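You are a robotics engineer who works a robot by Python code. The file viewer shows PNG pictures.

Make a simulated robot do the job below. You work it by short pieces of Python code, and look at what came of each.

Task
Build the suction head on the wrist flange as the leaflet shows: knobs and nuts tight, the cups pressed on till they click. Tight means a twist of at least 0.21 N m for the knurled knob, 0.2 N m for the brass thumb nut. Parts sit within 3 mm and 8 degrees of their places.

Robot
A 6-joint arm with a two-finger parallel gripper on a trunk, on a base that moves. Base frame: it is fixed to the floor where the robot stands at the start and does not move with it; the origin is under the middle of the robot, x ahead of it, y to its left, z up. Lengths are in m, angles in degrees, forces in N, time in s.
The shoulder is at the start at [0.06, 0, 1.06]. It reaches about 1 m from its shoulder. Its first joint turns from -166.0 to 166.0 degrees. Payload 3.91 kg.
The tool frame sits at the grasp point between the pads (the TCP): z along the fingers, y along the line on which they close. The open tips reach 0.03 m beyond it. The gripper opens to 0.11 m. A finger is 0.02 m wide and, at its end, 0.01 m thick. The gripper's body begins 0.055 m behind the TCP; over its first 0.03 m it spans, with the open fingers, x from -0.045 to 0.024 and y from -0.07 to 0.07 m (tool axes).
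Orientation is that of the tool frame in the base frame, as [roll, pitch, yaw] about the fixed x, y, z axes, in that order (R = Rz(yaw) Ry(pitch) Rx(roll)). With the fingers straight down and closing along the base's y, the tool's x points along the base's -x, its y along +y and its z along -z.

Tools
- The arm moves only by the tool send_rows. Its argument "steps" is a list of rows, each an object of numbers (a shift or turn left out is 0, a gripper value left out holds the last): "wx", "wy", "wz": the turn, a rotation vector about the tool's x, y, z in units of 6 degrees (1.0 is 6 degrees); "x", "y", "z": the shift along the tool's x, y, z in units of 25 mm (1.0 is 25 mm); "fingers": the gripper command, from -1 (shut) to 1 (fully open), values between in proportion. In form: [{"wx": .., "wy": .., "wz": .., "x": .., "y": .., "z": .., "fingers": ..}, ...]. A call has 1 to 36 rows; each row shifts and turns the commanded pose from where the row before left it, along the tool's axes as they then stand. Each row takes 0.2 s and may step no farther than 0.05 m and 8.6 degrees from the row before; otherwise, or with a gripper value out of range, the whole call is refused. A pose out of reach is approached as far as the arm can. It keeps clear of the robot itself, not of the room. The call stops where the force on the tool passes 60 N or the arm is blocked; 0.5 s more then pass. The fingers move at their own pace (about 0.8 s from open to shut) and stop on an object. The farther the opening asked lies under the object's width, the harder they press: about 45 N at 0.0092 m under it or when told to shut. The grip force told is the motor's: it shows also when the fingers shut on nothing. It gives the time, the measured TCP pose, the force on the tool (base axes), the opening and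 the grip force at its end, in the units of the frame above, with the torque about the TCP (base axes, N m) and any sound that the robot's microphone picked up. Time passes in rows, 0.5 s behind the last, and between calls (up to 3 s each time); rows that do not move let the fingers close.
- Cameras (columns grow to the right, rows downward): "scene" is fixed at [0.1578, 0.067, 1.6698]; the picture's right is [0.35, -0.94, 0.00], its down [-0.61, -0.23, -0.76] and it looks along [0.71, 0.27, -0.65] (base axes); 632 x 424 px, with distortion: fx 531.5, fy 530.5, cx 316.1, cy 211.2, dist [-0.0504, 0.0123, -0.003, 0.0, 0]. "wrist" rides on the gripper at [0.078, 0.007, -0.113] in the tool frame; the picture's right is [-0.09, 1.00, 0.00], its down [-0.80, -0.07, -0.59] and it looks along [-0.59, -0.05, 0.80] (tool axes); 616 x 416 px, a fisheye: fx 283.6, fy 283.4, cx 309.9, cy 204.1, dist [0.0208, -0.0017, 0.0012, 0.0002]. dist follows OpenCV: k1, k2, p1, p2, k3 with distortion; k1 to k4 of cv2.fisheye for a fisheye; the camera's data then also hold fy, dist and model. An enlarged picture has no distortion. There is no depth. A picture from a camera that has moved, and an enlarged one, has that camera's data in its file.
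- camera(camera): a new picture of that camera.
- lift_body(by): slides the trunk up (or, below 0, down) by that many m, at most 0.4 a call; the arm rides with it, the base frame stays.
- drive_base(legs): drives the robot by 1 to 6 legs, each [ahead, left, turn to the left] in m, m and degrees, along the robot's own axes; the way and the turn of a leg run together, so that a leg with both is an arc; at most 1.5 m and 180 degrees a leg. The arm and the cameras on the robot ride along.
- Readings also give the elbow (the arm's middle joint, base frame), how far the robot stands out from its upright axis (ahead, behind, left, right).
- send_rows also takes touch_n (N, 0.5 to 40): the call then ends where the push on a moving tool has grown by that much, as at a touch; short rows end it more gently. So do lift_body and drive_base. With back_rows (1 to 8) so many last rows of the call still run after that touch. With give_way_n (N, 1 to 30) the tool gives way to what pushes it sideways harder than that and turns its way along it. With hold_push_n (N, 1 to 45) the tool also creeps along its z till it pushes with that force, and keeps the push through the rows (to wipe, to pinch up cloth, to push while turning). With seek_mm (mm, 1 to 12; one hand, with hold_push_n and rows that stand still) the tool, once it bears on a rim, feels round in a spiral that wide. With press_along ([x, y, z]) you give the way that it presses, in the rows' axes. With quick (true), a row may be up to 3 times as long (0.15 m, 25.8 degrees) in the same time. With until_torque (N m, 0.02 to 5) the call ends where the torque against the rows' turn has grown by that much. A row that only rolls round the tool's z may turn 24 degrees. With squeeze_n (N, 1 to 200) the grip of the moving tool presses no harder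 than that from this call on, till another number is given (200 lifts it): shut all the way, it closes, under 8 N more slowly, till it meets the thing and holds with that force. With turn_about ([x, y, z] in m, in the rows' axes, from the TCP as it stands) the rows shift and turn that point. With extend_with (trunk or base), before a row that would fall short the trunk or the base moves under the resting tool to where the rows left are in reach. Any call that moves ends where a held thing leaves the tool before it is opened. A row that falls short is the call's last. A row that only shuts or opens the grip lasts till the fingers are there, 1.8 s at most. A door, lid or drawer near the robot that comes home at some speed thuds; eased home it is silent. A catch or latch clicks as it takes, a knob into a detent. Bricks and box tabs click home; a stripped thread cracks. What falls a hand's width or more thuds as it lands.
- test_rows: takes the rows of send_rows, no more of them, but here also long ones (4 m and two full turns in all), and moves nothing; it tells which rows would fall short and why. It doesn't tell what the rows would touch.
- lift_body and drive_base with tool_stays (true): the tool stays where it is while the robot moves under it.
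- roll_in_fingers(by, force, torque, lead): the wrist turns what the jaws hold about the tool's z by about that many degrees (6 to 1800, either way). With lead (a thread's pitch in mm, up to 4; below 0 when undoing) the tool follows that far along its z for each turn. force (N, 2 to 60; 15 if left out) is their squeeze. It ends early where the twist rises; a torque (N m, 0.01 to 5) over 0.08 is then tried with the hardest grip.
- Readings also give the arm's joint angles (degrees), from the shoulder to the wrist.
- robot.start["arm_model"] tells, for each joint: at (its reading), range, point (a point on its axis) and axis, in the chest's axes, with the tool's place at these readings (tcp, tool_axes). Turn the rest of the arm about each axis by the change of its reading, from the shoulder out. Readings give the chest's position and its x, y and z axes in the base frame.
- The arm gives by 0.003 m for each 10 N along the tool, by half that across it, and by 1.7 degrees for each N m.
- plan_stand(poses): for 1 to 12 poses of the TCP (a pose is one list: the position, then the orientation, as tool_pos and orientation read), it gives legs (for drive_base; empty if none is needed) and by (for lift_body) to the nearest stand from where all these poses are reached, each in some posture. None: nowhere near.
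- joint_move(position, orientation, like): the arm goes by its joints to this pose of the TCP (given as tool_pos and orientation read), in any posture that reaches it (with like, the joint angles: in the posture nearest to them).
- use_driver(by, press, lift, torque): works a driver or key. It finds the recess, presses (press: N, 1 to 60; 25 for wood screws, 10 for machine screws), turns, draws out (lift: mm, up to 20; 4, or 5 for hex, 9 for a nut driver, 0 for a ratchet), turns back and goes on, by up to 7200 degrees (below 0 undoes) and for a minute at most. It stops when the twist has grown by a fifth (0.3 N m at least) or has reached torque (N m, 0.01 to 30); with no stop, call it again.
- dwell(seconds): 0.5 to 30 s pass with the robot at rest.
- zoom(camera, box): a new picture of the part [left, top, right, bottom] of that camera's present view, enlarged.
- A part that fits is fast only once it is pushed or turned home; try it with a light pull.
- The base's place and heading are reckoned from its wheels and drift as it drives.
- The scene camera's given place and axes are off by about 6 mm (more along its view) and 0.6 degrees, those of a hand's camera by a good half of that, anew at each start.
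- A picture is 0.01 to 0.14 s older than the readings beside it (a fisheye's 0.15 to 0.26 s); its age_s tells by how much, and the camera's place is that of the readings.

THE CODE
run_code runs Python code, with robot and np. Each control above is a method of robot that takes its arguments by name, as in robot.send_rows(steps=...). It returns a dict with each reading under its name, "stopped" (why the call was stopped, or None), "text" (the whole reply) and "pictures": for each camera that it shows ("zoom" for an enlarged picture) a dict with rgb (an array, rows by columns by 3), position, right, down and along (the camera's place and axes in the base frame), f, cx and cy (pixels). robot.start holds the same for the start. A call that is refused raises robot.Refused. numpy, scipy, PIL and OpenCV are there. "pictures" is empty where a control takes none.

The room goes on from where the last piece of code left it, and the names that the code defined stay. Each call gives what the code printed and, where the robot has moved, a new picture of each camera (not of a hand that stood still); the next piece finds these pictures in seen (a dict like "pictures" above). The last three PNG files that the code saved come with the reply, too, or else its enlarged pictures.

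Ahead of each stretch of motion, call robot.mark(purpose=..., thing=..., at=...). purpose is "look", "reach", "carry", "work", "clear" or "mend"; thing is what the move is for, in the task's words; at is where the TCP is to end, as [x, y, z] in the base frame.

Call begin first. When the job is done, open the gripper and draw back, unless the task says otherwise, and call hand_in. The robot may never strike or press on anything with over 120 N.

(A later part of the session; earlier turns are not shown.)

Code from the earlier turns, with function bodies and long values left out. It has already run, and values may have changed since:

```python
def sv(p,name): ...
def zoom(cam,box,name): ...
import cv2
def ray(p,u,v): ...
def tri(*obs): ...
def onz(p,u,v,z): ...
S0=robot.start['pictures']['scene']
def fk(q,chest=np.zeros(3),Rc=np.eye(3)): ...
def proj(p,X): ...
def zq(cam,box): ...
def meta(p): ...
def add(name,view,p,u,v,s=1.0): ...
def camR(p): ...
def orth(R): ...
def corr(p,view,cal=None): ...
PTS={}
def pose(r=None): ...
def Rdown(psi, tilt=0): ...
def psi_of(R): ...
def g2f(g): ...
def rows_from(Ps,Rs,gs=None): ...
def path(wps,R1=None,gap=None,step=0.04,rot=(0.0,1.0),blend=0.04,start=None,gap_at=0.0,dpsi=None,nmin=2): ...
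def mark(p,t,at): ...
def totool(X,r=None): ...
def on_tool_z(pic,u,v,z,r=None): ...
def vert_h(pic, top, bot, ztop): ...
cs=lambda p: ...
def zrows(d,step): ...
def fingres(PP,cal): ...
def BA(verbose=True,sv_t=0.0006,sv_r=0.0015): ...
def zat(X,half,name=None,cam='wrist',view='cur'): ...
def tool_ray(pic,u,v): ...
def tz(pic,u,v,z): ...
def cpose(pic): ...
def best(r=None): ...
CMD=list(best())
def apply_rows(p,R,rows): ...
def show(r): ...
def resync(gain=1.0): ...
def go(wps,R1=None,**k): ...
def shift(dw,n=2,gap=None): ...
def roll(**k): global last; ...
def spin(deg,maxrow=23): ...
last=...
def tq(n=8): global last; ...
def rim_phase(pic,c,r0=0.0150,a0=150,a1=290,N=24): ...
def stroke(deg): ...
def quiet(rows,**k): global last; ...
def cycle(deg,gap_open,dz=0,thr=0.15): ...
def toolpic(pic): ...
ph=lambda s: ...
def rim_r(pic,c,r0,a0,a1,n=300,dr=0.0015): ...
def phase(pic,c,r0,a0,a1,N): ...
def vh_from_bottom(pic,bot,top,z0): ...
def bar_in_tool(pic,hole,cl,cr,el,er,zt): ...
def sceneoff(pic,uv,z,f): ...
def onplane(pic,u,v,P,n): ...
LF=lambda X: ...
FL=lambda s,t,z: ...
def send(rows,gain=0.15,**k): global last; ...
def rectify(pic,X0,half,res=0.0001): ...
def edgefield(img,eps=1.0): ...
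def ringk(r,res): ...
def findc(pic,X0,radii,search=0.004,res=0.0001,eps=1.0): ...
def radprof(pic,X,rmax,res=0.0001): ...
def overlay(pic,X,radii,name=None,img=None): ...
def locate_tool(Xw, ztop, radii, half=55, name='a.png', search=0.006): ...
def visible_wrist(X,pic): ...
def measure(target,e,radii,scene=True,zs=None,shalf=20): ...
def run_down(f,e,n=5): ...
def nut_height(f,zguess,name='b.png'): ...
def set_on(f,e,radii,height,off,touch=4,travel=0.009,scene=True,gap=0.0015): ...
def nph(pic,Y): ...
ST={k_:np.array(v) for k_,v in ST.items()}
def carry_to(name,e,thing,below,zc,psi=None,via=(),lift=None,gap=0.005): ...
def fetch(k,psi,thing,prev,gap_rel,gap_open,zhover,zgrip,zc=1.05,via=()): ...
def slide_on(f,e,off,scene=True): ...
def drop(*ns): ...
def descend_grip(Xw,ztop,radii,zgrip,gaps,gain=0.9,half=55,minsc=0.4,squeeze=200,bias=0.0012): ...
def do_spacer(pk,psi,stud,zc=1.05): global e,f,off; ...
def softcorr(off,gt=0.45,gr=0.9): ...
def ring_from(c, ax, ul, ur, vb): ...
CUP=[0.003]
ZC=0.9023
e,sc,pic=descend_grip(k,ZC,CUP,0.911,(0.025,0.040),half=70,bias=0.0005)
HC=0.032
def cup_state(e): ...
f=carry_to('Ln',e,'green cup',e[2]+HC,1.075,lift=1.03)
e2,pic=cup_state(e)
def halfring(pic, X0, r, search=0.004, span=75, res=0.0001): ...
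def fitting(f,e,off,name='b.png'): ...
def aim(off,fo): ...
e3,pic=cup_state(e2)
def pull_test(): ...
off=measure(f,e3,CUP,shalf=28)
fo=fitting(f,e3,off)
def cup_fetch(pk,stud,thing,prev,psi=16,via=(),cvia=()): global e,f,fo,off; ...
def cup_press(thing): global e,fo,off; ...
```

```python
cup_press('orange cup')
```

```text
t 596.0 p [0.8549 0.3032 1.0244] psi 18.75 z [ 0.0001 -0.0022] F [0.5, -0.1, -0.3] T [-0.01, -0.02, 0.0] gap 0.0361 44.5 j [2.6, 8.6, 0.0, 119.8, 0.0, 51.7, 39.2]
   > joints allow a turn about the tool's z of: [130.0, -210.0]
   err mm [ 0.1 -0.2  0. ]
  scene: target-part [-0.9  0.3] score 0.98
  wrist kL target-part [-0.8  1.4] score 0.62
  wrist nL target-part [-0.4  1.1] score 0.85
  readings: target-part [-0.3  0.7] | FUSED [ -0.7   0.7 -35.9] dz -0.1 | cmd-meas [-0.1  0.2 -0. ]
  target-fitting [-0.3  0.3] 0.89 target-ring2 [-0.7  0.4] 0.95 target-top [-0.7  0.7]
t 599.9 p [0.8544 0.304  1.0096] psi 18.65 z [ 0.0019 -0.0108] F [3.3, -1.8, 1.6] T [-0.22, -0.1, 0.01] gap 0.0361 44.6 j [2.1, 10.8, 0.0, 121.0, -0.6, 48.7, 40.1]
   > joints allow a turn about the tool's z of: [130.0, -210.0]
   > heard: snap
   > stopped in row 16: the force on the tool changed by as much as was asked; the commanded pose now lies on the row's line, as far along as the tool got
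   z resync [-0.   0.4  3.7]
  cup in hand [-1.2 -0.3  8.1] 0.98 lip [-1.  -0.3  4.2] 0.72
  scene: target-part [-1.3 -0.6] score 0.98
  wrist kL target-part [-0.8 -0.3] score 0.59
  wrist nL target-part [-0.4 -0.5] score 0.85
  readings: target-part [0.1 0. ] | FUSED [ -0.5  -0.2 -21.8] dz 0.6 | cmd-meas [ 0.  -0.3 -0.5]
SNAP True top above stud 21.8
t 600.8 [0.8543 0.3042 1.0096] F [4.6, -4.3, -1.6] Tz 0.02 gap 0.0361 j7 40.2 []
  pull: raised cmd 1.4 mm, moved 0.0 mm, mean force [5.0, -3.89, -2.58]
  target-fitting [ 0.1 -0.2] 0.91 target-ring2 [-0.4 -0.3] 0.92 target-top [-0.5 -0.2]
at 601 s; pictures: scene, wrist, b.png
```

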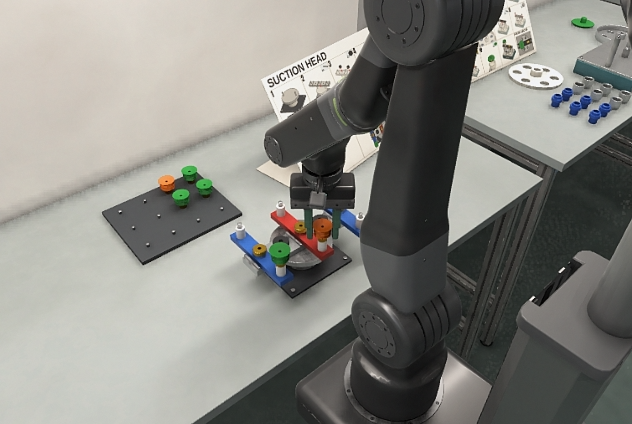

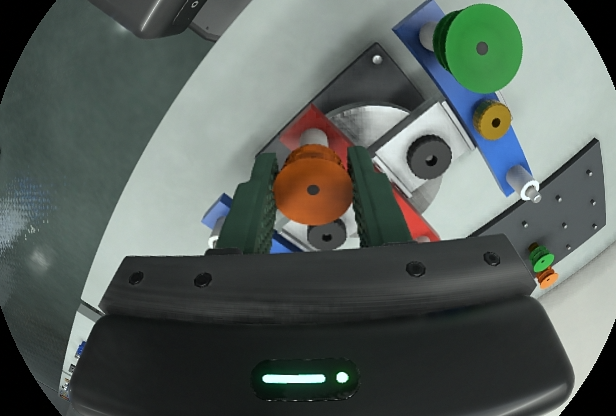

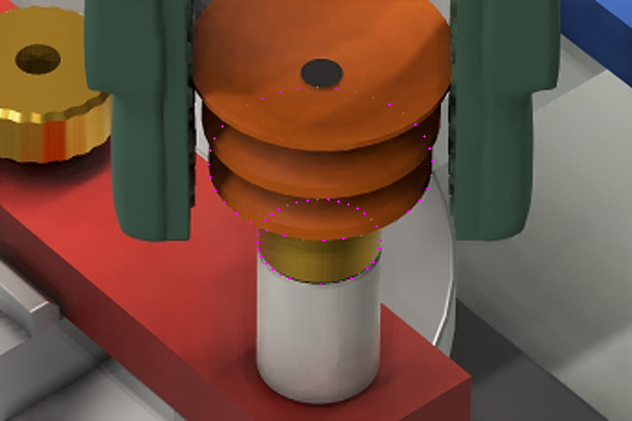

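```python
cup_fetch('cupG3','Rn','green cup','orange cup')
```

```text
t 602.6 [0.8549 0.3042 1.0094] F [-1.0, -0.4, -0.2] Tz 0.01 gap 0.0498 j7 40.0 []
t 606.7 p [0.9527 0.6762 0.9439] psi 16.15 z [ 0.0003 -0.0006] F [-0.3, 0.2, 1.1] T [-0.04, -0.01, 0.01] gap 0.0498 0.1 j [-7.8, 55.3, 0.0, 59.4, 0.0, 65.3, 52.2]
   > joints allow a turn about the tool's z of: [120.0, -220.0]
   err mm [-1.4 -0.2 -2.1]
  in tool [-1.1 -0.8 41.6] score 0.97
t 607.8 p [0.954  0.6771 0.9126] psi 16.15 z [-0.0006 -0.0009] F [-0.2, -0.3, -0.3] T [0.0, 0.03, 0.01] gap 0.0498 0.1 j [-7.7, 57.8, 0.0, 60.1, 0.0, 62.1, 52.1]
   > joints allow a turn about the tool's z of: [120.0, -220.0]
   err mm [-0.4  1.2  1.6]
t 609.0 [0.9536 0.6759 0.9131] F [-0.2, -0.1, 0.1] Tz -0.02 gap 0.0356 j7 52.3 []
  in tool [-0.4 -0.4 10.8] score 0.94
t 613.5 p [0.9401 0.2548 1.0285] psi 17.98 z [-0.0054  0.0027] F [0.4, -1.6, 0.1] T [0.01, -0.01, -0.01] gap 0.0356 44.0 j [22.1, 13.3, 0.0, 113.4, 0.4, 53.4, 20.2]
   > mean force: [0.04, -0.09, -0.31]
   > joints allow a turn about the tool's z of: [150.0, -190.0]
   err mm [-0.5  1.6 -0.4]
  cup in hand [-0.4 -0.4 10.8] 0.88 lip [-0.3 -0.4  6.9] 0.69
  scene: target-part [-0.6 -1.6] score 0.91
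  wrist kR target-part [ 0.5 -0.2] score 0.60
  wrist nM target-part [ 0.7 -1. ] score 0.86
  readings: target-part [ 0.4 -1.3] | FUSED [  0.4  -1.  -38.1] dz 0.5 | cmd-meas [ 0.3 -1.   0.2]
  target-fitting [ 0.7 -1.6] 0.85 target-ring2 [ 0.3 -1.4] 0.94 target-top [ 0.4 -1. ]
at 614 s; pictures: scene, wrist, b.png
```

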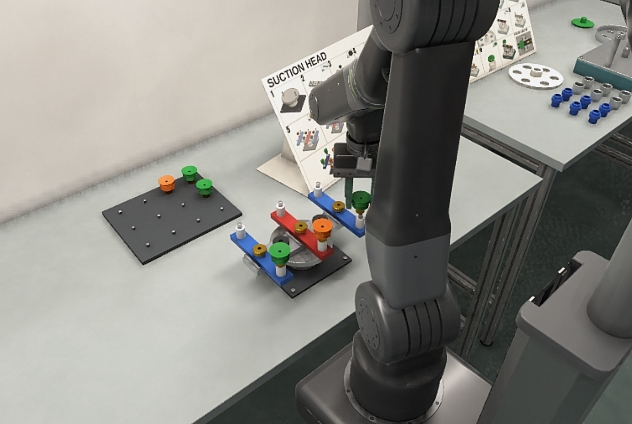

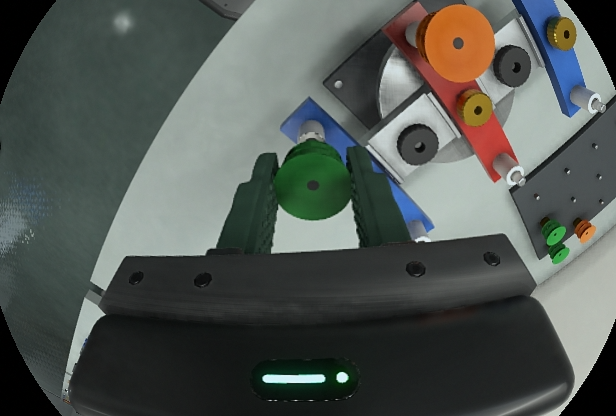

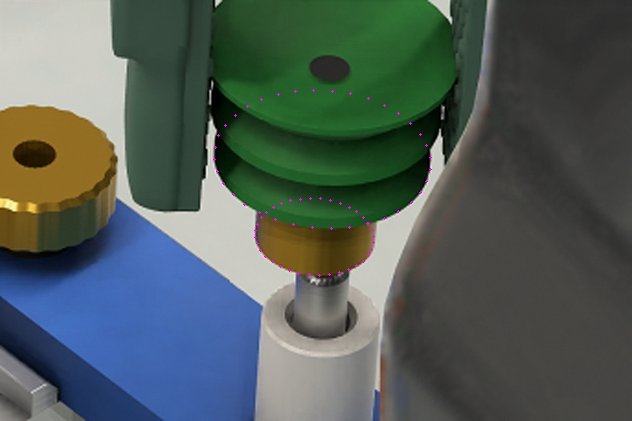

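```python
cup_press('green cup')
```

```text
t 614.2 p [0.9403 0.2534 1.0252] psi 17.98 z [-0.0061  0.0022] F [-0.8, -0.2, -0.9] T [0.0, -0.01, -0.05] gap 0.0356 43.7 j [22.3, 13.7, 0.0, 113.7, 0.4, 52.8, 20.0]
   > joints allow a turn about the tool's z of: [150.0, -190.0]
   err mm [-0.4  0.2 -0.4]
  scene: target-part [-0.7 -0.3] score 0.90
  wrist kR target-part [ 0.5 -1.1] score 0.63
  wrist nM target-part [ 0.8 -1.9] score 0.85
  readings: target-part [0.2 0.1] | FUSED [  1.   -0.1 -35.8] dz 1.4 | cmd-meas [ 0.4 -0.2  0.4]
  target-fitting [ 1.7 -0. ] 0.93 target-ring2 [1.3 0.1] 0.91 target-top [ 1.  -0.1]
t 617.9 p [0.9406 0.2533 1.0126] psi 17.95 z [-0.0025 -0.0063] F [-1.8, 1.3, 0.5] T [-0.06, 0.03, 0.02] gap 0.0356 44.1 j [22.0, 15.4, 0.0, 114.8, -0.3, 50.1, 20.7]
   > joints allow a turn about the tool's z of: [150.0, -190.0]
   > heard: snap
   > stopped in row 16: the force on the tool changed by as much as was asked; the commanded pose now lies on the row's line, as far along as the tool got
   z resync [-1.2 -0.1  5.3]
  cup in hand [-0.4 -0.4 10.8] 0.86 lip [-0.3 -0.4  6.9] 0.66
  scene: target-part [-0.8 -0.3] score 0.92
  wrist kR target-part [-0.2  0.4] score 0.56
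  wrist nM target-part [-0.2  0. ] score 0.83
  readings: target-part [-0.1  0.3] | FUSED [ -0.3   0.  -22. ] dz 0.2 | cmd-meas [ 0.9  0.  -0.2]
SNAP True top above stud 22.0
t 618.7 [0.9407 0.2536 1.0129] F [-0.9, -1.9, -3.4] Tz 0.0 gap 0.0356 j7 20.7 []
  pull: raised cmd 1.1 mm, moved 0.2 mm, mean force [-1.23, -2.32, -2.36]
  target-fitting [0.3 0.1] 0.77 target-ring2 [-0.3 -0.1] 0.59 target-top [-0.3  0. ]
at 619 s; pictures: scene, wrist, b.png
```

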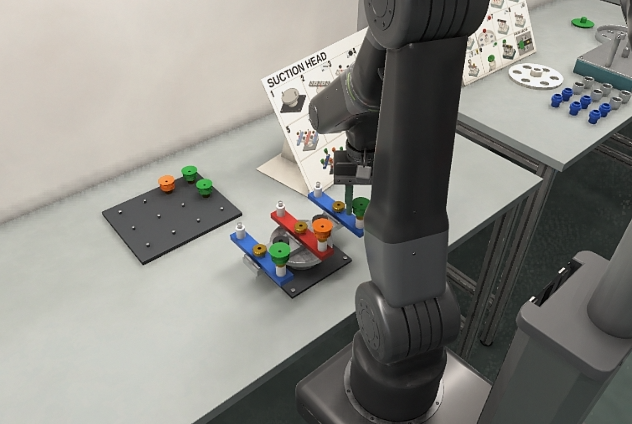

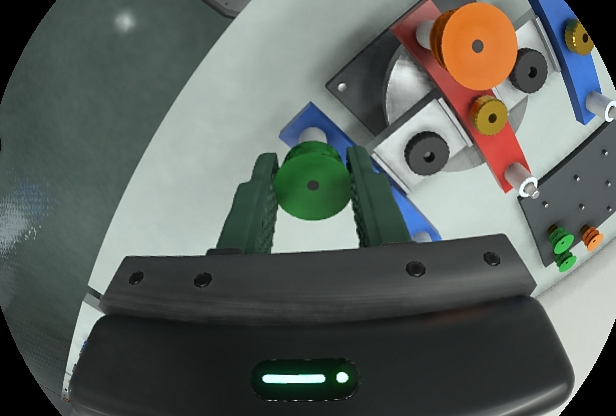

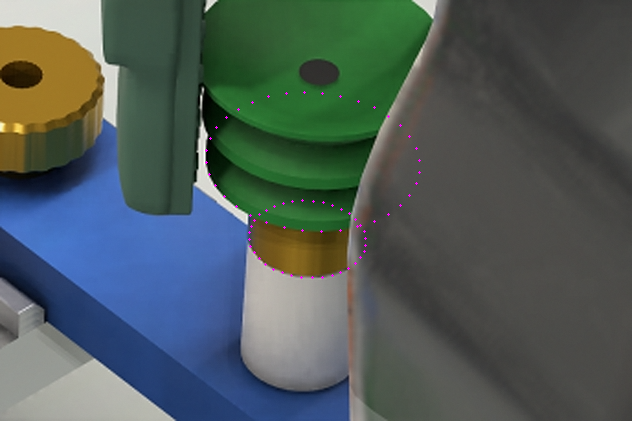

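```python
def cup_fetch(pk,stud,thing,prev,psi=18,zr=1.075):
    global e,f,off,fo
    k=PTS[pk]
    fetch(k,psi,thing,prev,0.050,0.050,0.946,0.911,zc=zr)
    e,sc,pic=descend_grip(k,ZC,CUP,0.911,(0.030,0.040),half=70,bias=0.0005,minsc=0.7)
    f=carry_to(stud,e,thing,e[2]+HC,1.07,lift=1.03,gap=0.006)
    e,pic=cup_state(e)
    off=measure(f,e,CUP,shalf=28);fo=fitting(f,e,off);drop('a.png','c.png')
cup_fetch('cupG2','Lf','green cup','green cup',zr=1.085)
```

```text
t 619.7 [0.9418 0.2539 1.0133] F [0.7, -0.1, 0.2] Tz -0.02 gap 0.0503 j7 20.0 []
t 623.6 p [1.0059 0.6421 0.9484] psi 17.99 z [-0.0051  0.0022] F [0.4, -0.9, -0.1] T [-0.02, -0.02, 0.03] gap 0.0503 0.1 j [-2.0, 54.7, 0.0, 59.8, 0.3, 65.5, 44.4]
   > joints allow a turn about the tool's z of: [120.0, -210.0]
   err mm [-1.2 -2.7  2.4]
  in tool [-2.2  1.3 46.1] score 0.97
t 624.6 p [1.0087 0.6441 0.9113] psi 18.00 z [-0.0059  0.0009] F [-0.9, -0.3, -0.5] T [0.02, 0.01, 0.01] gap 0.0503 0.0 j [-1.9, 57.9, 0.0, 60.1, 0.4, 62.1, 44.2]
   > joints allow a turn about the tool's z of: [120.0, -210.0]
   err mm [ 0.9 -0.1  0.3]
t 625.8 [1.0094 0.6445 0.9122] F [-0.1, 0.9, 1.2] Tz -0.03 gap 0.0354 j7 44.3 []
  in tool [ 1.1 -0.3  9.9] score 0.96
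t 628.7 p [0.8349 0.4666 1.0278] psi 30.13 z [0.0018 0.0037] F [-0.7, -0.1, 0.6] T [-0.01, 0.0, -0.01] gap 0.0354 44.2 j [-12.5, 22.5, 0.0, 101.6, -0.1, 55.6, 43.0]
   > mean force: [-0.26, 0.42, -0.75]
   > joints allow a turn about the tool's z of: [130.0, -210.0]
   err mm [-2.   0.4 -0.7]
  cup in hand [ 1.1 -0.3  9.9] 0.82 lip [ 1.3 -0.2  6. ] 0.60
  scene: target-part [ 1.5 -0.5] score 0.86
  wrist kL target-part [ 1.8 -0.7] score 0.68
  wrist nL target-part [ 2.  -0.5] score 0.87
  wrist nM target-part [ 2.2 -0.8] score 0.89
  readings: target-part [ 1.8 -0.1] | FUSED [  1.8  -0.6 -37.3] dz -0.0 | cmd-meas [ 1.2 -0.2  0.4]
  target-fitting [ 2.2 -1.1] 0.83 target-ring2 [ 1.8 -0.7] 0.88 target-top [ 1.8 -0.6]
at 629 s; pictures: scene, wrist, b.png
```

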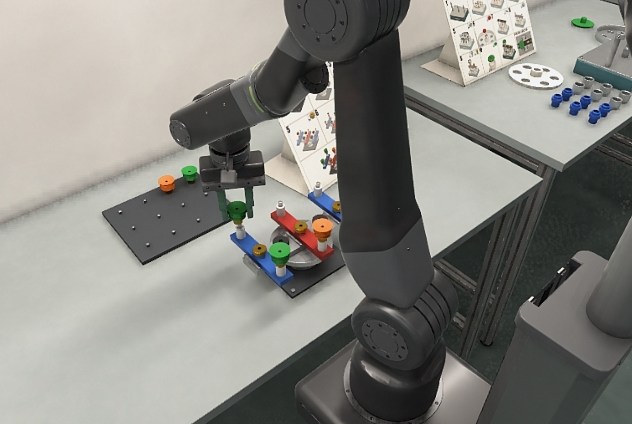

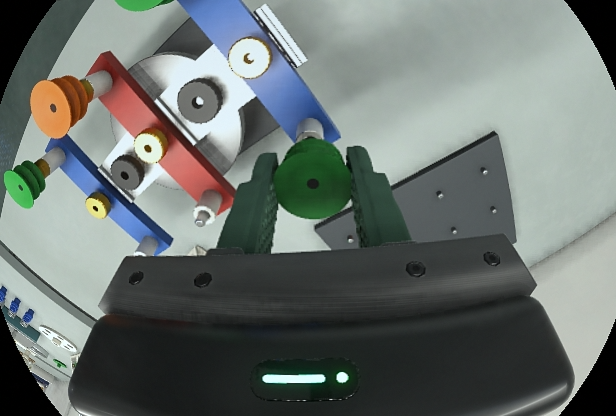

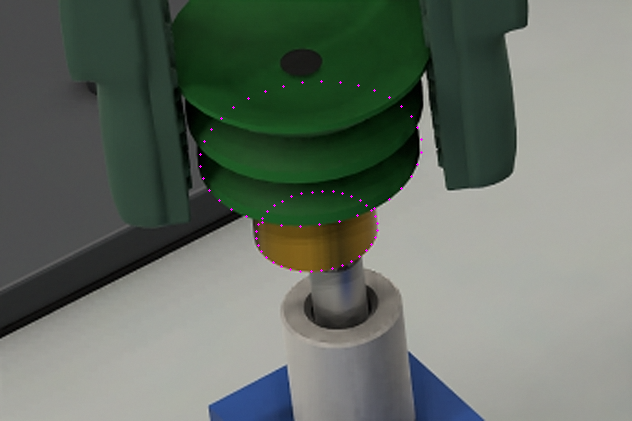

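```python
cup_press('green cup')
```

```text
t 629.5 p [0.8368 0.4668 1.0254] psi 30.13 z [0.0015 0.0029] F [0.2, 0.8, -0.3] T [0.02, -0.01, -0.01] gap 0.0354 44.3 j [-12.2, 22.9, 0.0, 101.6, -0.1, 55.3, 42.7]
   > joints allow a turn about the tool's z of: [130.0, -210.0]
   err mm [-0.3  1.  -0.5]
  scene: target-part [-0.9 -0.5] score 0.84
  wrist kL target-part [-0.5 -0.5] score 0.72
  wrist nL target-part [-0.1 -0.5] score 0.88
  wrist nM target-part [-0.2 -0.5] score 0.90
  readings: target-part [-0.1 -0.4] | FUSED [ -0.3  -0.4 -35.2] dz 0.2 | cmd-meas [ 0.3 -1.   0.5]
  target-fitting [ 0.1 -0.9] 0.90 target-ring2 [-0.4 -0.5] 0.87 target-top [-0.3 -0.4]
t 632.9 p [0.8368 0.4662 1.0116] psi 30.16 z [ 0.0081 -0.0074] F [-1.6, -1.6, 6.0] T [-0.65, -0.34, 0.05] gap 0.0354 44.2 j [-12.4, 24.5, 0.0, 102.4, -0.7, 53.4, 43.2]
   > joints allow a turn about the tool's z of: [130.0, -210.0]
   > heard: snap
   err mm [-0.1  0.5  3.4]
  cup in hand [ 1.1 -0.3  9.9] 0.80 lip [ 1.3 -0.2  6. ] 0.61
  scene: target-part [-1.2 -0.1] score 0.85
  wrist kL target-part [-0.6  0.3] score 0.68
  wrist nL target-part [-0.4  0.4] score 0.88
  wrist nM target-part [-0.1  0.1] score 0.88
  readings: target-part [-0.1  0.4] | FUSED [ -0.4   0.2 -21.6] dz 0.4 | cmd-meas [ 0.  -0.3 -2.1]
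SNAP True top above stud 21.6
t 633.8 [0.8364 0.4662 1.0119] F [-0.7, -3.6, 1.1] Tz 0.05 gap 0.0353 j7 43.4 []
  pull: raised cmd 2.6 mm, moved 0.3 mm, mean force [-0.65, -3.18, 1.61]
  target-fitting [-0.   0.1] 0.89 target-ring2 [-0.6  0.1] 0.94 target-top [-0.4  0.2]
at 634 s; pictures: scene, wrist, b.png
```

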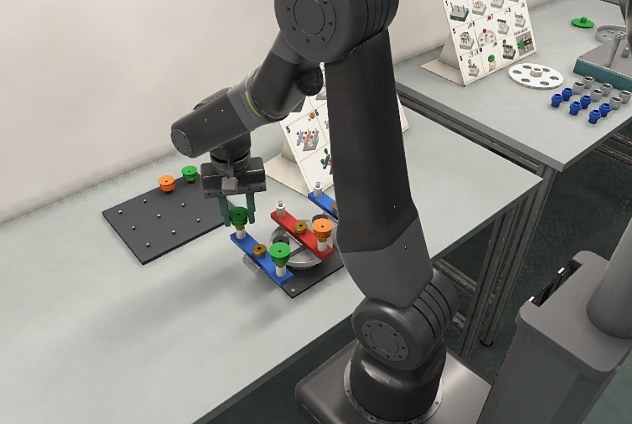

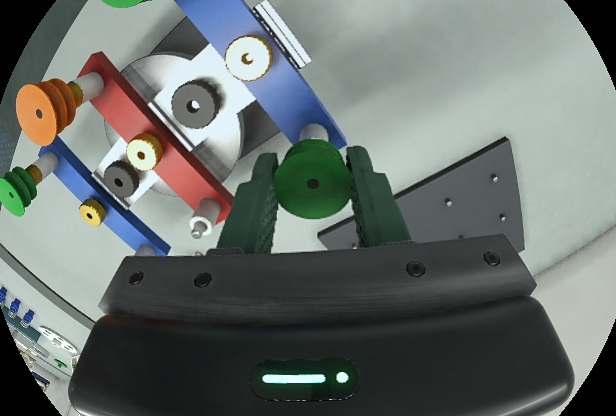

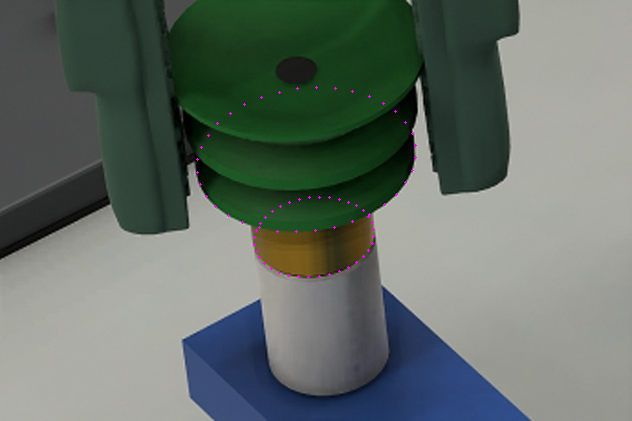

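```python
last['wrist_force'][2]=2.5
Fz=pull_test()
if Fz<-1.2:
    cup_fetch('cupO1','Mf','orange cup','green cup')
```

```text
t 634.7 [0.8363 0.4662 1.0119] F [0.3, -3.2, -0.3] Tz -0.01 gap 0.0353 j7 43.3 []
  pull: raised cmd 1.6 mm, moved -0.0 mm, mean force [0.32, -3.52, -1.15]
at 635 s; pictures: scene, wrist
```

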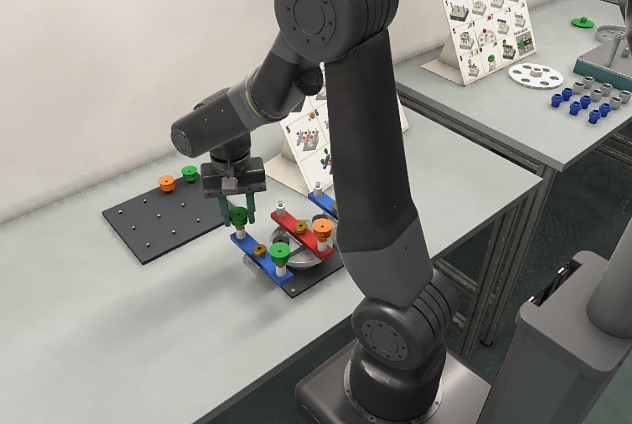

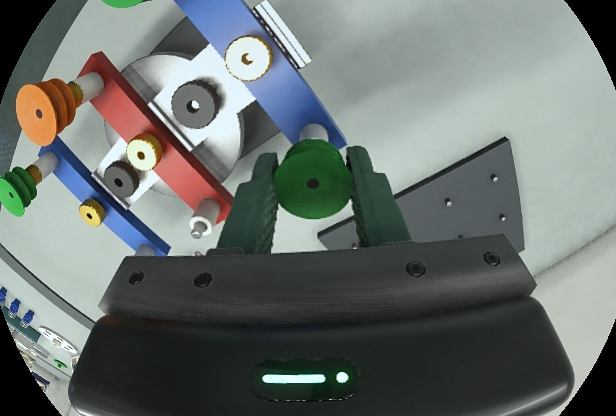

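```python
last['wrist_force'][2]=1.2
Fz=pull_test()
if Fz<-2:
    cup_fetch('cupO1','Mf','orange cup','green cup')
```

```text
t 635.6 [0.8367 0.4661 1.0122] F [-2.4, -1.5, -7.7] Tz -0.02 gap 0.0353 j7 43.2 []
  pull: raised cmd 1.3 mm, moved 0.3 mm, mean force [-0.65, -1.9, -7.34]
t 637.2 [0.8366 0.4658 1.0122] F [-0.4, 0.0, 0.6] Tz 0.0 gap 0.0504 j7 43.8 []
t 640.1 p [0.9936 0.7383 0.9466] psi 17.90 z [0.0007 0.0018] F [0.8, 0.5, 1.1] T [0.0, 0.01, -0.04] gap 0.0504 0.1 j [-6.6, 64.8, 0.0, 39.2, 0.0, 75.8, 49.2]
   > joints allow a turn about the tool's z of: [120.0, -220.0]
   err mm [1.2 1.  0.6]
  in tool [ 3.5 -1.2 44.3] score 0.99
t 641.2 p [0.9918 0.7388 0.9113] psi 17.90 z [0.0007 0.0018] F [0.1, 0.3, 0.1] T [-0.01, 0.0, -0.02] gap 0.0504 0.1 j [-6.7, 67.0, 0.0, 40.7, 0.0, 72.1, 49.3]
   > joints allow a turn about the tool's z of: [120.0, -220.0]
   err mm [0.4 2.3 0.3]
t 642.3 [0.9908 0.738  0.9115] F [1.2, 1.1, 1.2] Tz 0.0 gap 0.0359 j7 49.3 []
  in tool [ 1.1 -0.4  9.2] score 0.98
t 645.8 p [0.9254 0.4177 1.0257] psi 24.71 z [-0.0025  0.0045] F [0.4, -0.1, -0.7] T [-0.01, -0.05, 0.02] gap 0.0358 44.1 j [2.6, 23.8, 0.0, 100.1, 0.3, 56.0, 33.0]
   > mean force: [-0.11, 0.0, -0.3]
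   > joints allow a turn about the tool's z of: [140.0, -200.0]
   err mm [ 2.4  1.7 -1.8]
  cup in hand [ 1.1 -0.4  9.2] 0.98 lip [ 1.1 -0.6  5.3] 0.63
  scene: target-part [-3.3 -1.8] score 0.98
  wrist kR target-part [-2.8 -1.2] score 0.65
  wrist nM target-part [-2.9 -1.2] score 0.87
  wrist nR target-part [-2.7 -1.7] score 0.89
  readings: target-part [-2.6 -1.4] | FUSED [ -2.7  -1.5 -36.5] dz 0.4 | cmd-meas [-1.5 -1.   1.1]
  target-fitting [-2.8 -1. ] 0.92 target-ring2 [-2.7 -1.4] 0.90 target-top [-2.7 -1.5]
at 646 s; pictures: scene, wrist, b.png
```

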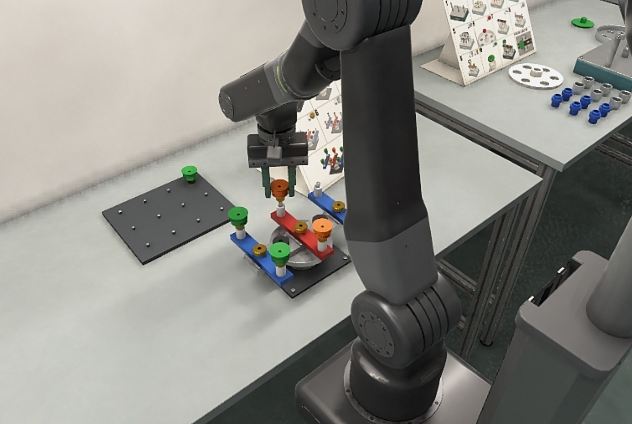

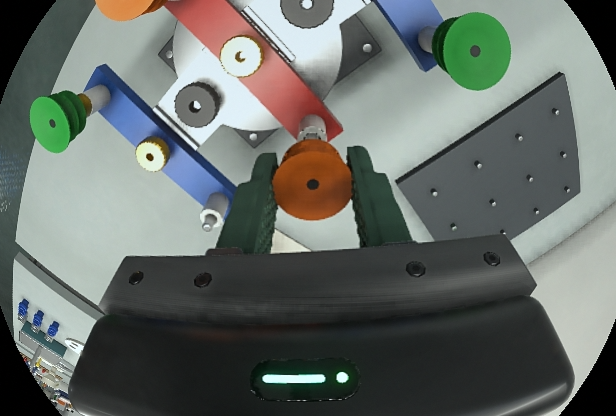

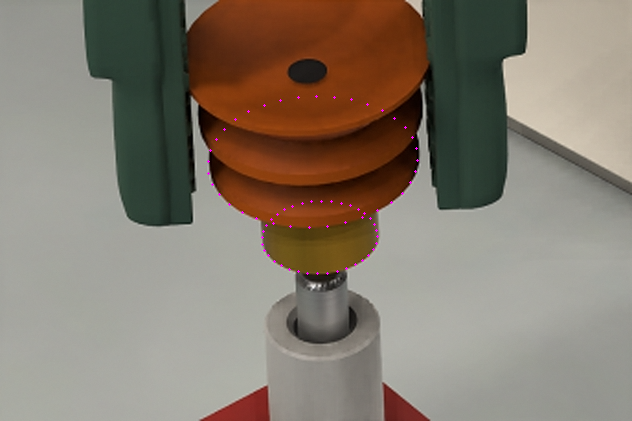

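```python
def pull_test():
    z0=best()[0][2];F0=last['wrist_force'][2]
    d=(max(F0,0)+4.5)/3.0*0.001
    quiet([dict(z=-d/2/0.025),dict(z=-d/2/0.025),dict(),dict()])
    print('  pull: raised cmd %.1f mm, moved %.1f mm, mean force'%(d*1000,(best()[0][2]-z0)*1000),last.get('mean force'));return last['mean force'][2]
cup_press('orange cup')
```

```text
t 646.5 p [0.9238 0.4162 1.0233] psi 24.71 z [-0.002   0.0052] F [0.5, -0.2, -0.4] T [-0.01, 0.02, -0.03] gap 0.0358 44.0 j [2.5, 23.7, 0.0, 100.6, 0.3, 55.5, 33.1]
   > joints allow a turn about the tool's z of: [140.0, -200.0]
   err mm [ 1.4  0.2 -2. ]
  scene: target-part [-2.3 -0.5] score 0.98
  wrist kR target-part [-2.   0.2] score 0.75
  wrist nM target-part [-1.7 -0. ] score 0.88
  wrist nR target-part [-2.4  0.1] score 0.90
  readings: target-part [-0.9  0.1] | FUSED [ -1.7  -0.2 -34.3] dz 0.6 | cmd-meas [-1.4 -0.2  2. ]
  target-fitting [-1.5  0.4] 0.93 target-ring2 [-1.4  0. ] 0.89 target-top [-1.7 -0.2]
t 649.4 p [0.9226 0.4159 1.0189] psi 24.79 z [0.001  0.0132] F [0.2, 1.9, -1.1] T [0.06, 0.02, -0.01] gap 0.0358 44.2 j [2.4, 24.0, 0.0, 101.3, 0.4, 54.1, 33.1]
   > joints allow a turn about the tool's z of: [140.0, -200.0]
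   > stopped in row 12: the force on the tool changed by as much as was asked; the commanded pose now lies on the row's line, as far along as the tool got
   z resync [ 0.8 -0.3 10.5]
  cup in hand [ 1.1 -0.4  9.2] 0.98 lip [ 1.  -0.6  5.3] 0.63
  scene: target-part [-0.4 -0.4] score 0.97
  wrist kR target-part [ 0.1 -0.1] score 0.62
  wrist nM target-part [-0.  -0.2] score 0.87
  wrist nR target-part [ 0.3 -0.6] score 0.89
  readings: target-part [0.2 0.3] | FUSED [  0.1  -0.2 -29.5] dz 0.2 | cmd-meas [-0.6  0.2  0. ]
SNAP False top above stud 29.5
  target-fitting [-0.4  0.3] 0.89 target-ring2 [-0.1  0.1] 0.87 target-top [ 0.1 -0.2]
at 649 s; pictures: scene, wrist, b.png
```

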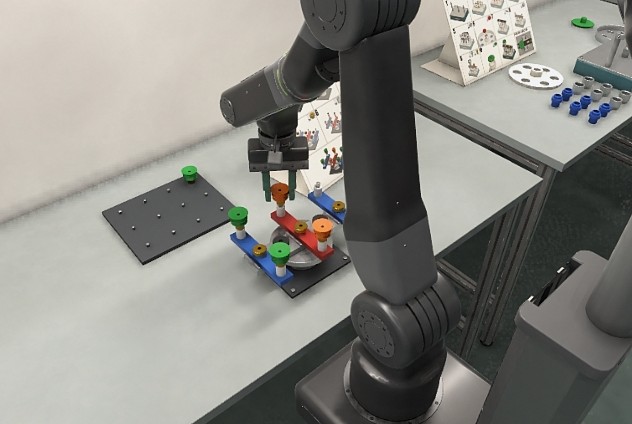

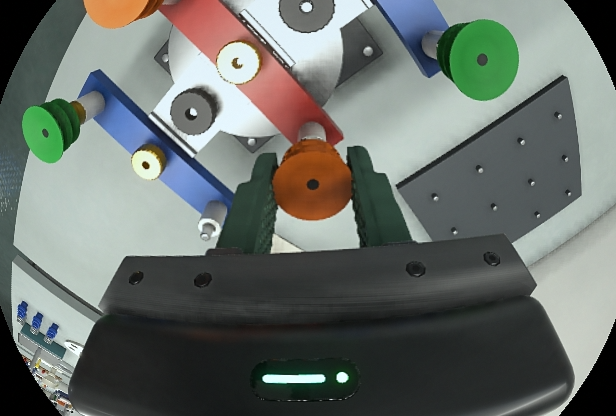

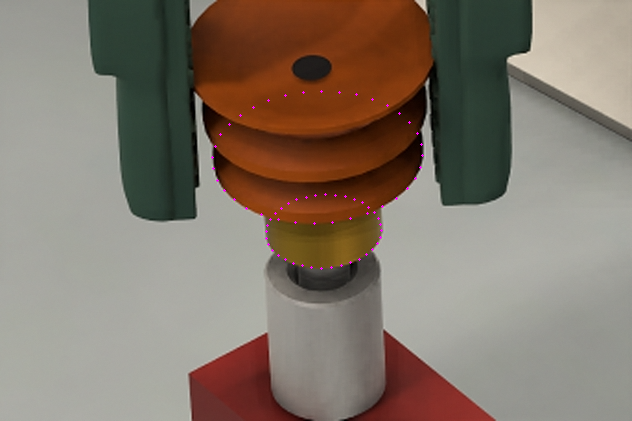

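```python
send(shift([0,0.0003,-0.001],1)+zrows(0.0105,0.0012),touch_n=14)
snap='snap' in last['text']
e,pic=cup_state(e);off=measure(f,e,CUP,shalf=28);print('SNAP',snap,-off[2])
if snap and -off[2]<0.023: pull_test()
fo=fitting(f,e,off);drop('a.png')
```

```text
t 651.6 p [0.9234 0.4165 1.011 ] psi 24.66 z [-0.0049  0.0125] F [6.1, 4.4, 11.0] T [0.16, 0.17, 0.0] gap 0.0358 44.0 j [2.5, 25.0, 0.0, 101.5, 0.8, 53.0, 32.8]
   > joints allow a turn about the tool's z of: [140.0, -200.0]
   > heard: snap
   err mm [1.4 0.1 3.6]
  cup in hand [ 1.1 -0.4  9.2] 0.97 lip [ 1.  -0.6  5.3] 0.62
  scene: target-part [-0.6 -0.7] score 0.98
  wrist kR target-part [-0.1 -0.7] score 0.62
  wrist nM target-part [-0.3 -0.5] score 0.85
  wrist nR target-part [ 0.1 -1.2] score 0.87
  readings: target-part [-0.5 -0.3] | FUSED [ -0.4  -0.7 -21.4] dz -0.0 | cmd-meas [-0.8 -0.1 -2.2]
SNAP True 0.02141587421057678
t 652.5 [0.9234 0.4158 1.0111] F [2.9, 4.8, -1.4] Tz 0.07 gap 0.0358 j7 32.8 []
  pull: raised cmd 5.2 mm, moved 0.1 mm, mean force [3.73, 4.51, -1.07]
  target-fitting [-0.4 -0. ] 0.85 target-ring2 [-0.5 -0.5] 0.85 target-top [-0.4 -0.7]
at 653 s; pictures: scene, wrist, b.png
```

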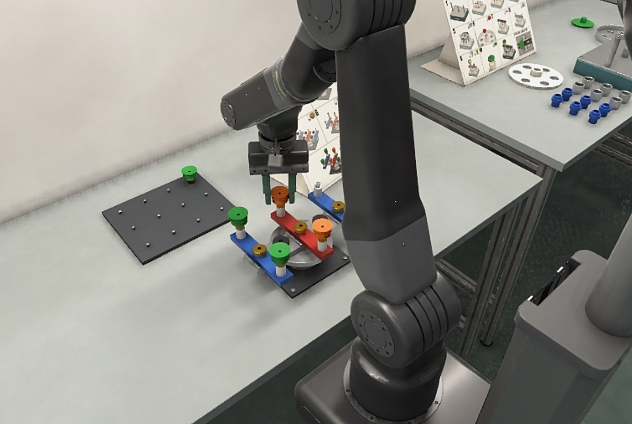

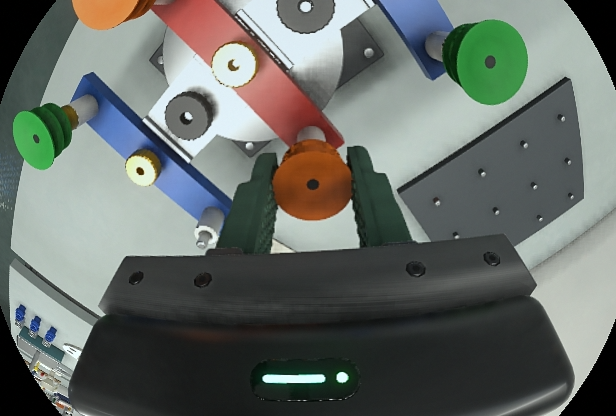

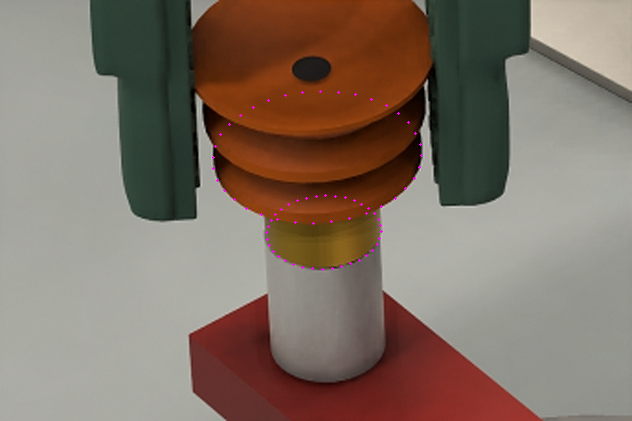

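```python
quiet([dict(z=-0.0009/0.025),dict(),dict()]);print(last['mean force'],best()[0][2])
if last['mean force'][2]<-2:
    cup_fetch('cupG1','Rf','green cup','orange cup')
```

```text
t 653.2 [0.923  0.4159 1.0111] F [4.0, 3.2, -6.8] Tz 0.01 gap 0.0358 j7 32.8 []
[4.24, 3.29, -6.64] 1.0110848256098557
t 655.0 [0.9239 0.4165 1.0115] F [-0.4, -0.1, -0.1] Tz 0.01 gap 0.0493 j7 31.8 []
t 657.9 p [1.0396 0.7043 0.9455] psi 18.01 z [-0.0008 -0.0031] F [0.0, -0.9, -0.2] T [-0.01, 0.04, -0.01] gap 0.0493 0.1 j [-2.0, 64.1, 0.0, 41.1, -0.1, 74.9, 44.5]
   > joints allow a turn about the tool's z of: [120.0, -210.0]
   err mm [-4.1 -0.5 -0.5]
  in tool [-3.5 -0.4 43.2] score 0.95
t 659.3 p [1.0438 0.704  0.9096] psi 18.01 z [-0.0004 -0.0024] F [0.9, -0.6, -1.3] T [-0.01, 0.02, 0.0] gap 0.0493 0.1 j [-1.7, 66.7, 0.0, 41.7, -0.1, 71.6, 44.2]
   > joints allow a turn about the tool's z of: [120.0, -210.0]
   err mm [ 0.4 -1.  -1.4]
t 660.2 [1.0442 0.7044 0.91  ] F [-0.6, -0.1, 0.2] Tz 0.03 gap 0.0357 j7 44.2 []
  in tool [-1.  -0.4  7.7] score 0.93
t 663.9 p [1.0074 0.364  1.0233] psi 19.05 z [0.0006 0.0008] F [0.0, -0.5, -0.1] T [0.0, 0.02, -0.01] gap 0.0357 45.3 j [16.1, 26.8, 0.0, 96.1, 0.0, 57.0, 25.3]
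   > mean force: [0.08, 0.09, -0.21]
   > joints allow a turn about the tool's z of: [140.0, -190.0]
   err mm [ 1.1 -0.2 -2.4]
  cup in hand [-1.  -0.3  7.7] 0.91 lip [-1.2 -0.1  3.8] 0.52
  scene: target-part [-2.5  0.5] score 0.91
  wrist nR target-part [-1.7  0.4] score 0.85
  readings: target-part [-1.2  0.5] | FUSED [ -1.7   0.6 -36.1] dz 0.4 | cmd-meas [-0.7  0.1  1.4]
  target-fitting [-1.1 -0.2] 0.79 target-ring2 [-1.5  0.5] 0.90 target-top [-1.7  0.6]
at 664 s; pictures: scene, wrist, b.png
```

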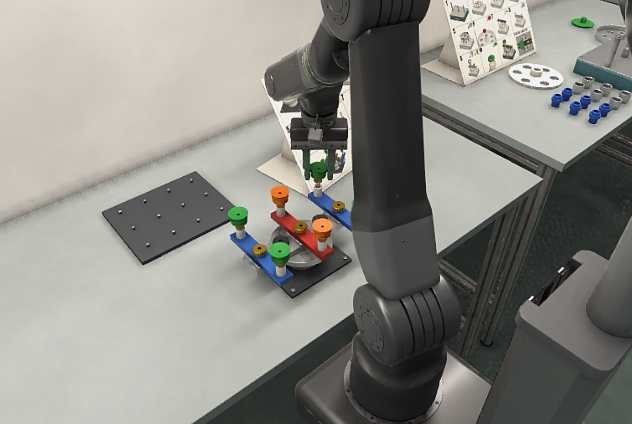

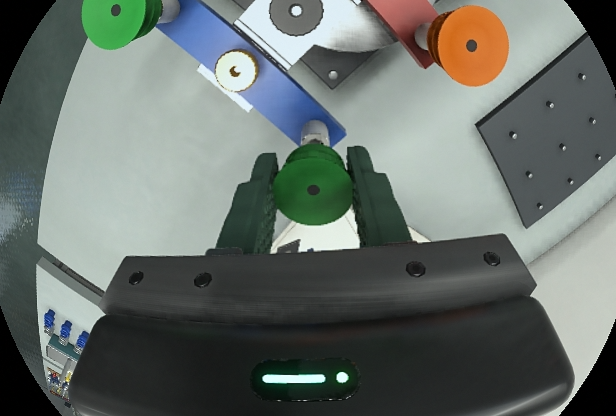

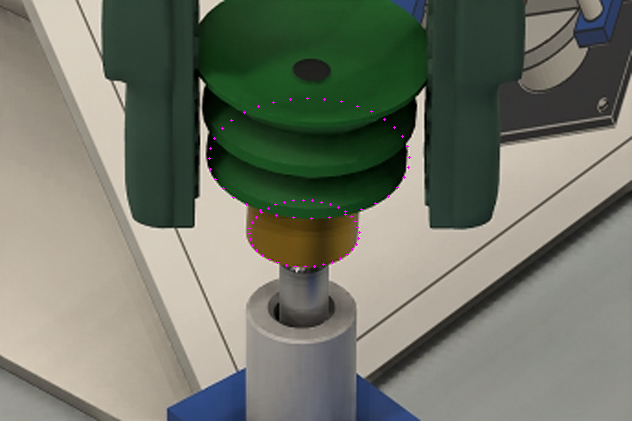

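```python
cup_press('green cup')
```

```text
t 664.7 p [1.0063 0.3626 1.0228] psi 19.05 z [0.0006 0.0008] F [0.2, -0.3, -0.7] T [-0.03, -0.03, 0.03] gap 0.0357 45.2 j [16.1, 26.7, 0.0, 96.4, 0.0, 56.8, 25.3]
   > joints allow a turn about the tool's z of: [140.0, -190.0]
   err mm [ 0.4 -1.3 -0.8]
  scene: target-part [-1.7  1.5] score 0.88
  wrist nR target-part [-0.6  0.8] score 0.87
  readings: target-part [-0.1  1.9] | FUSED [ -0.9   1.4 -35.6] dz 0.4 | cmd-meas [-0.4  1.3  0.8]
  target-fitting [-0.2  0.7] 0.91 target-ring2 [-0.7  1.4] 0.89 target-top [-0.9  1.4]
t 668.2 p [1.0075 0.3639 1.0089] psi 19.10 z [ 0.0054 -0.0086] F [3.5, 1.8, 5.8] T [-0.29, -0.1, 0.07] gap 0.0357 44.4 j [15.8, 28.2, 0.0, 97.2, -0.7, 54.7, 26.0]
   > joints allow a turn about the tool's z of: [140.0, -190.0]
   > heard: snap
   err mm [ 1.7 -0.1  3.3]
  cup in hand [-1.1 -0.3  7.7] 0.88 lip [-1.3 -0.1  3.8] 0.52
  scene: target-part [-2.1  0.5] score 0.91
  wrist nR target-part [-1.4  0.2] score 0.84
  readings: target-part [-1.5  0.6] | FUSED [ -1.6   0.5 -21.5] dz 0.2 | cmd-meas [-1.   0.1 -2. ]
SNAP True top above stud 21.5
t 669.1 [1.0074 0.3638 1.0089] F [2.9, 1.7, -1.5] Tz 0.01 gap 0.0357 j7 26.0 []
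  pull: raised cmd 3.4 mm, moved 0.0 mm, mean force [3.29, 1.16, -1.42]
  target-fitting [-1.1 -0.3] 0.89 target-ring2 [-1.6  0.5] 0.91 target-top [-1.6  0.5]
at 669 s; pictures: scene, wrist, b.png
```

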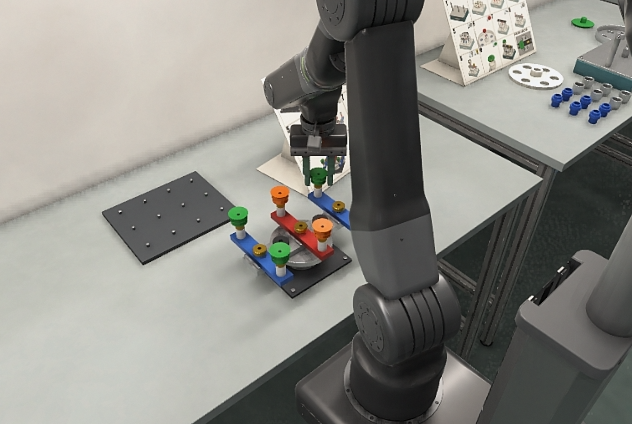

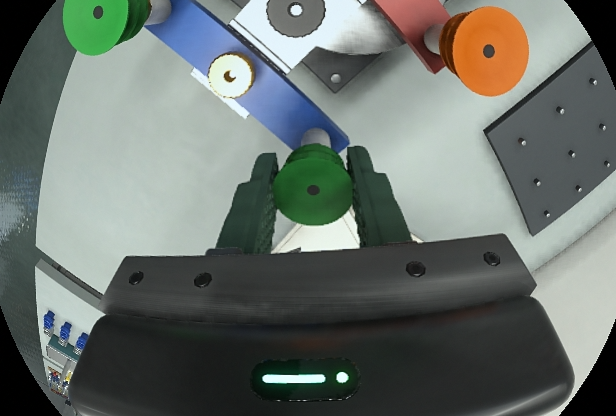

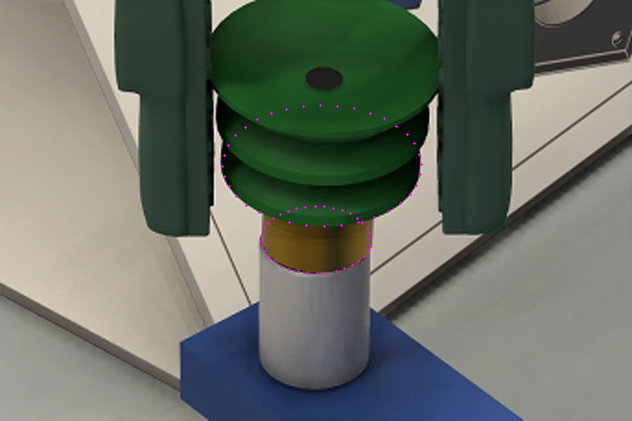

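```python
quiet([dict(z=-0.0007/0.025),dict(),dict()]);print(last['mean force'],best()[0][2])
assert last['mean force'][2]<-2
p=CMD[0].copy();end=np.array([1.04,0.10,1.13])
mark('clear','green cup',end)
quiet([dict(fingers=g2f(0.052)),dict()])
go([[p[0],p[1],1.115],end],Rdown(18),gap=0.11,gap_at=0.35,blend=0.045,step=0.04)
fin=zoom('scene',[218,160,388,300],'a.png')
fa=zoom('scene',[220,200,310,290],'b.png');fb=zoom('scene',[290,165,380,255],'c.png')
```

```text
t 669.8 [1.0076 0.3635 1.0093] F [3.4, 2.8, -2.4] Tz -0.13 gap 0.0357 j7 25.9 []
[2.61, 3.91, -3.55] 1.0092519835358886
t 671.4 [1.0076 0.3623 1.0086] F [0.3, 0.2, 0.3] Tz -0.01 gap 0.052 j7 25.5 []
t 674.6 p [1.0408 0.0996 1.1266] psi 17.83 z [-0.0006  0.0027] F [-1.4, -0.1, 0.4] T [-0.01, -0.03, 0.02] gap 0.1096 0.0 j [52.7, 13.1, 0.0, 94.8, 0.1, 72.1, -10.0]
   > joints allow a turn about the tool's z of: [180.0, -160.0]
   err mm [ 0.8 -0.4 -3.4]
a.png 2.99 times; it has an f, cx and cy of its own 1590.5 355.4 153.5 (421, 632, 3)
b.png 4.65 times; it has an f, cx and cy of its own 2472.8 554.5 52.2 (421, 632, 3)
c.png 4.67 times; it has an f, cx and cy of its own 2479.7 227.5 215.8 (421, 632, 3)
at 675 s; pictures: scene, wrist, a.png, b.png, c.png
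```

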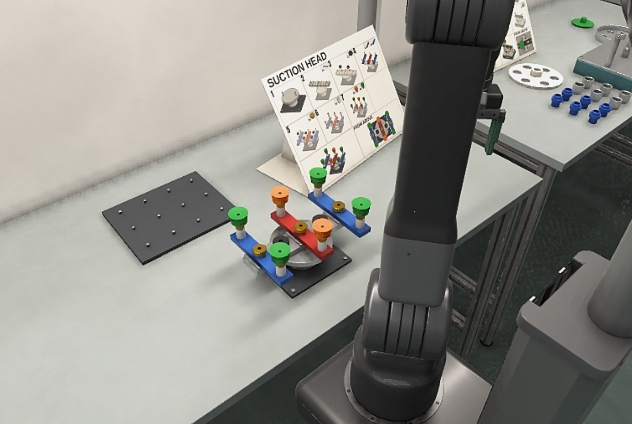

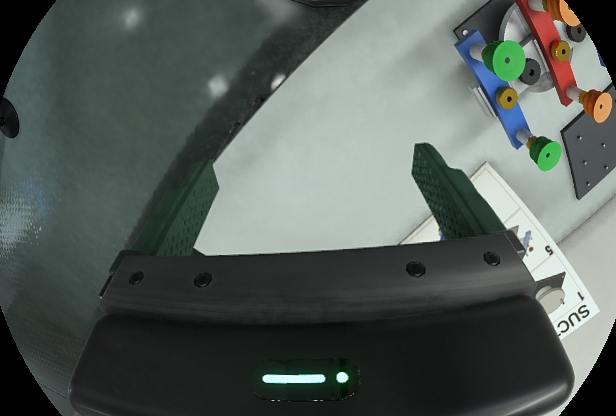

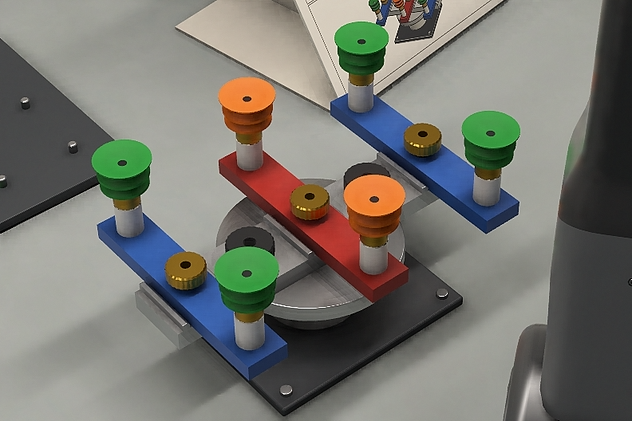

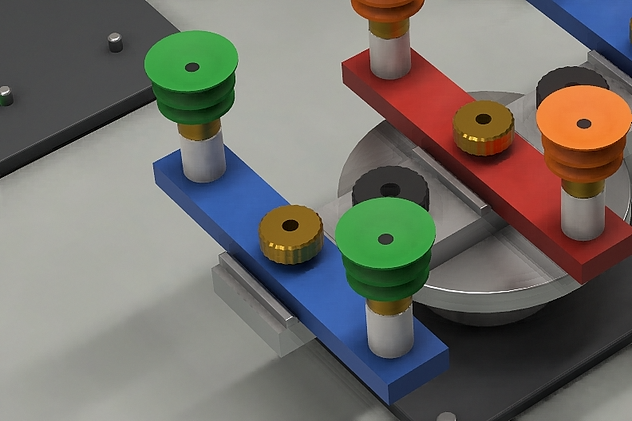

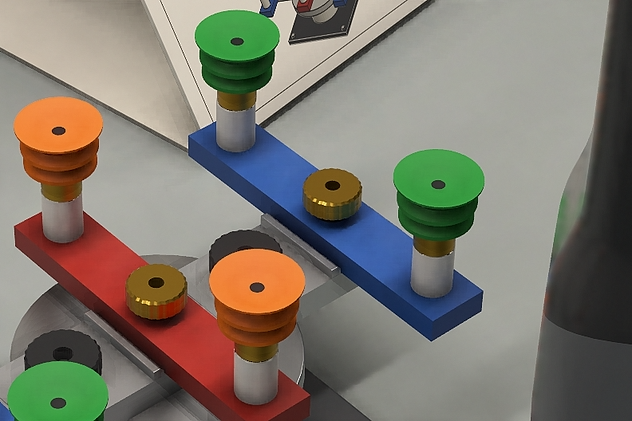

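```python
for n,f in ST.items():
    top=f+[0,0,0.0214];pic=zat(top+[0,0,-0.02],22,cam='scene');c=cs(pic)
    X,sc=findc(c,top,CUP,search=0.005);B,s2=halfring(c,top+[0,0,-HC],0.0088,search=0.003)
    print(n,'top off mm',((X-f)[:2]*1000).round(1),'%.2f'%sc,'fitting off',((B-f)[:2]*1000).round(1),'%.2f'%s2,'lean deg %.1f'%np.degrees(np.linalg.norm((X-B)[:2])/HC))
for n in('rL','rM','rR'): nut_height(PTS[n],0.961,None)
now=robot.camera(camera='scene')['pictures']['scene']
g0=cv2.cvtColor(S0['rgb'],cv2.COLOR_RGB2GRAY).astype(np.float32);g1=cv2.cvtColor(now['rgb'],cv2.COLOR_RGB2GRAY).astype(np.float32)
for n,(x0,y0,x1,y1) in dict(leaflet=(262,30,390,120),tray=(98,222,165,268),flange=(285,280,330,302)).items():
    r_=cv2.matchTemplate(g1[y0-6:y1+6,x0-6:x1+6],g0[y0:y1,x0:x1],cv2.TM_CCOEFF_NORMED);print(n,np.array(np.unravel_index(r_.argmax(),r_.shape))-6,round(float(r_.max()),2))
sv(zq('scene',[218,160,388,300]),'a.png')
```

```text
Lf top off mm [0.8 0.3] 0.98 fitting off [0.2 0. ] 0.93 lean deg 1.2
Ln top off mm [1.1 0.5] 0.98 fitting off [0.6 0.4] 0.87 lean deg 0.9
Mf top off mm [1.2 0.5] 0.98 fitting off [1.  0.5] 0.87 lean deg 0.4
Mn top off mm [1.1 0.5] 0.99 fitting off [0.5 0.3] 0.93 lean deg 1.1
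Rf top off mm [1.8 0.5] 0.98 fitting off [0.9 0.5] 0.90 lean deg 1.6
Rn top off mm [1.3 0.4] 0.98 fitting off [0.8 0.3] 0.89 lean deg 0.9
nut top [0.8029 0.4106 0.9609] above stud top 6.8 score 0.82
nut top [0.8886 0.3595 0.9609] above stud top 7.1 score 0.81
nut top [0.9741 0.3083 0.9608] above stud top 7.3 score 0.81
leaflet [0 0] 1.0
tray [0 0] 0.91
flange [0 0] 0.57
at 675 s; pictures: a.png
```

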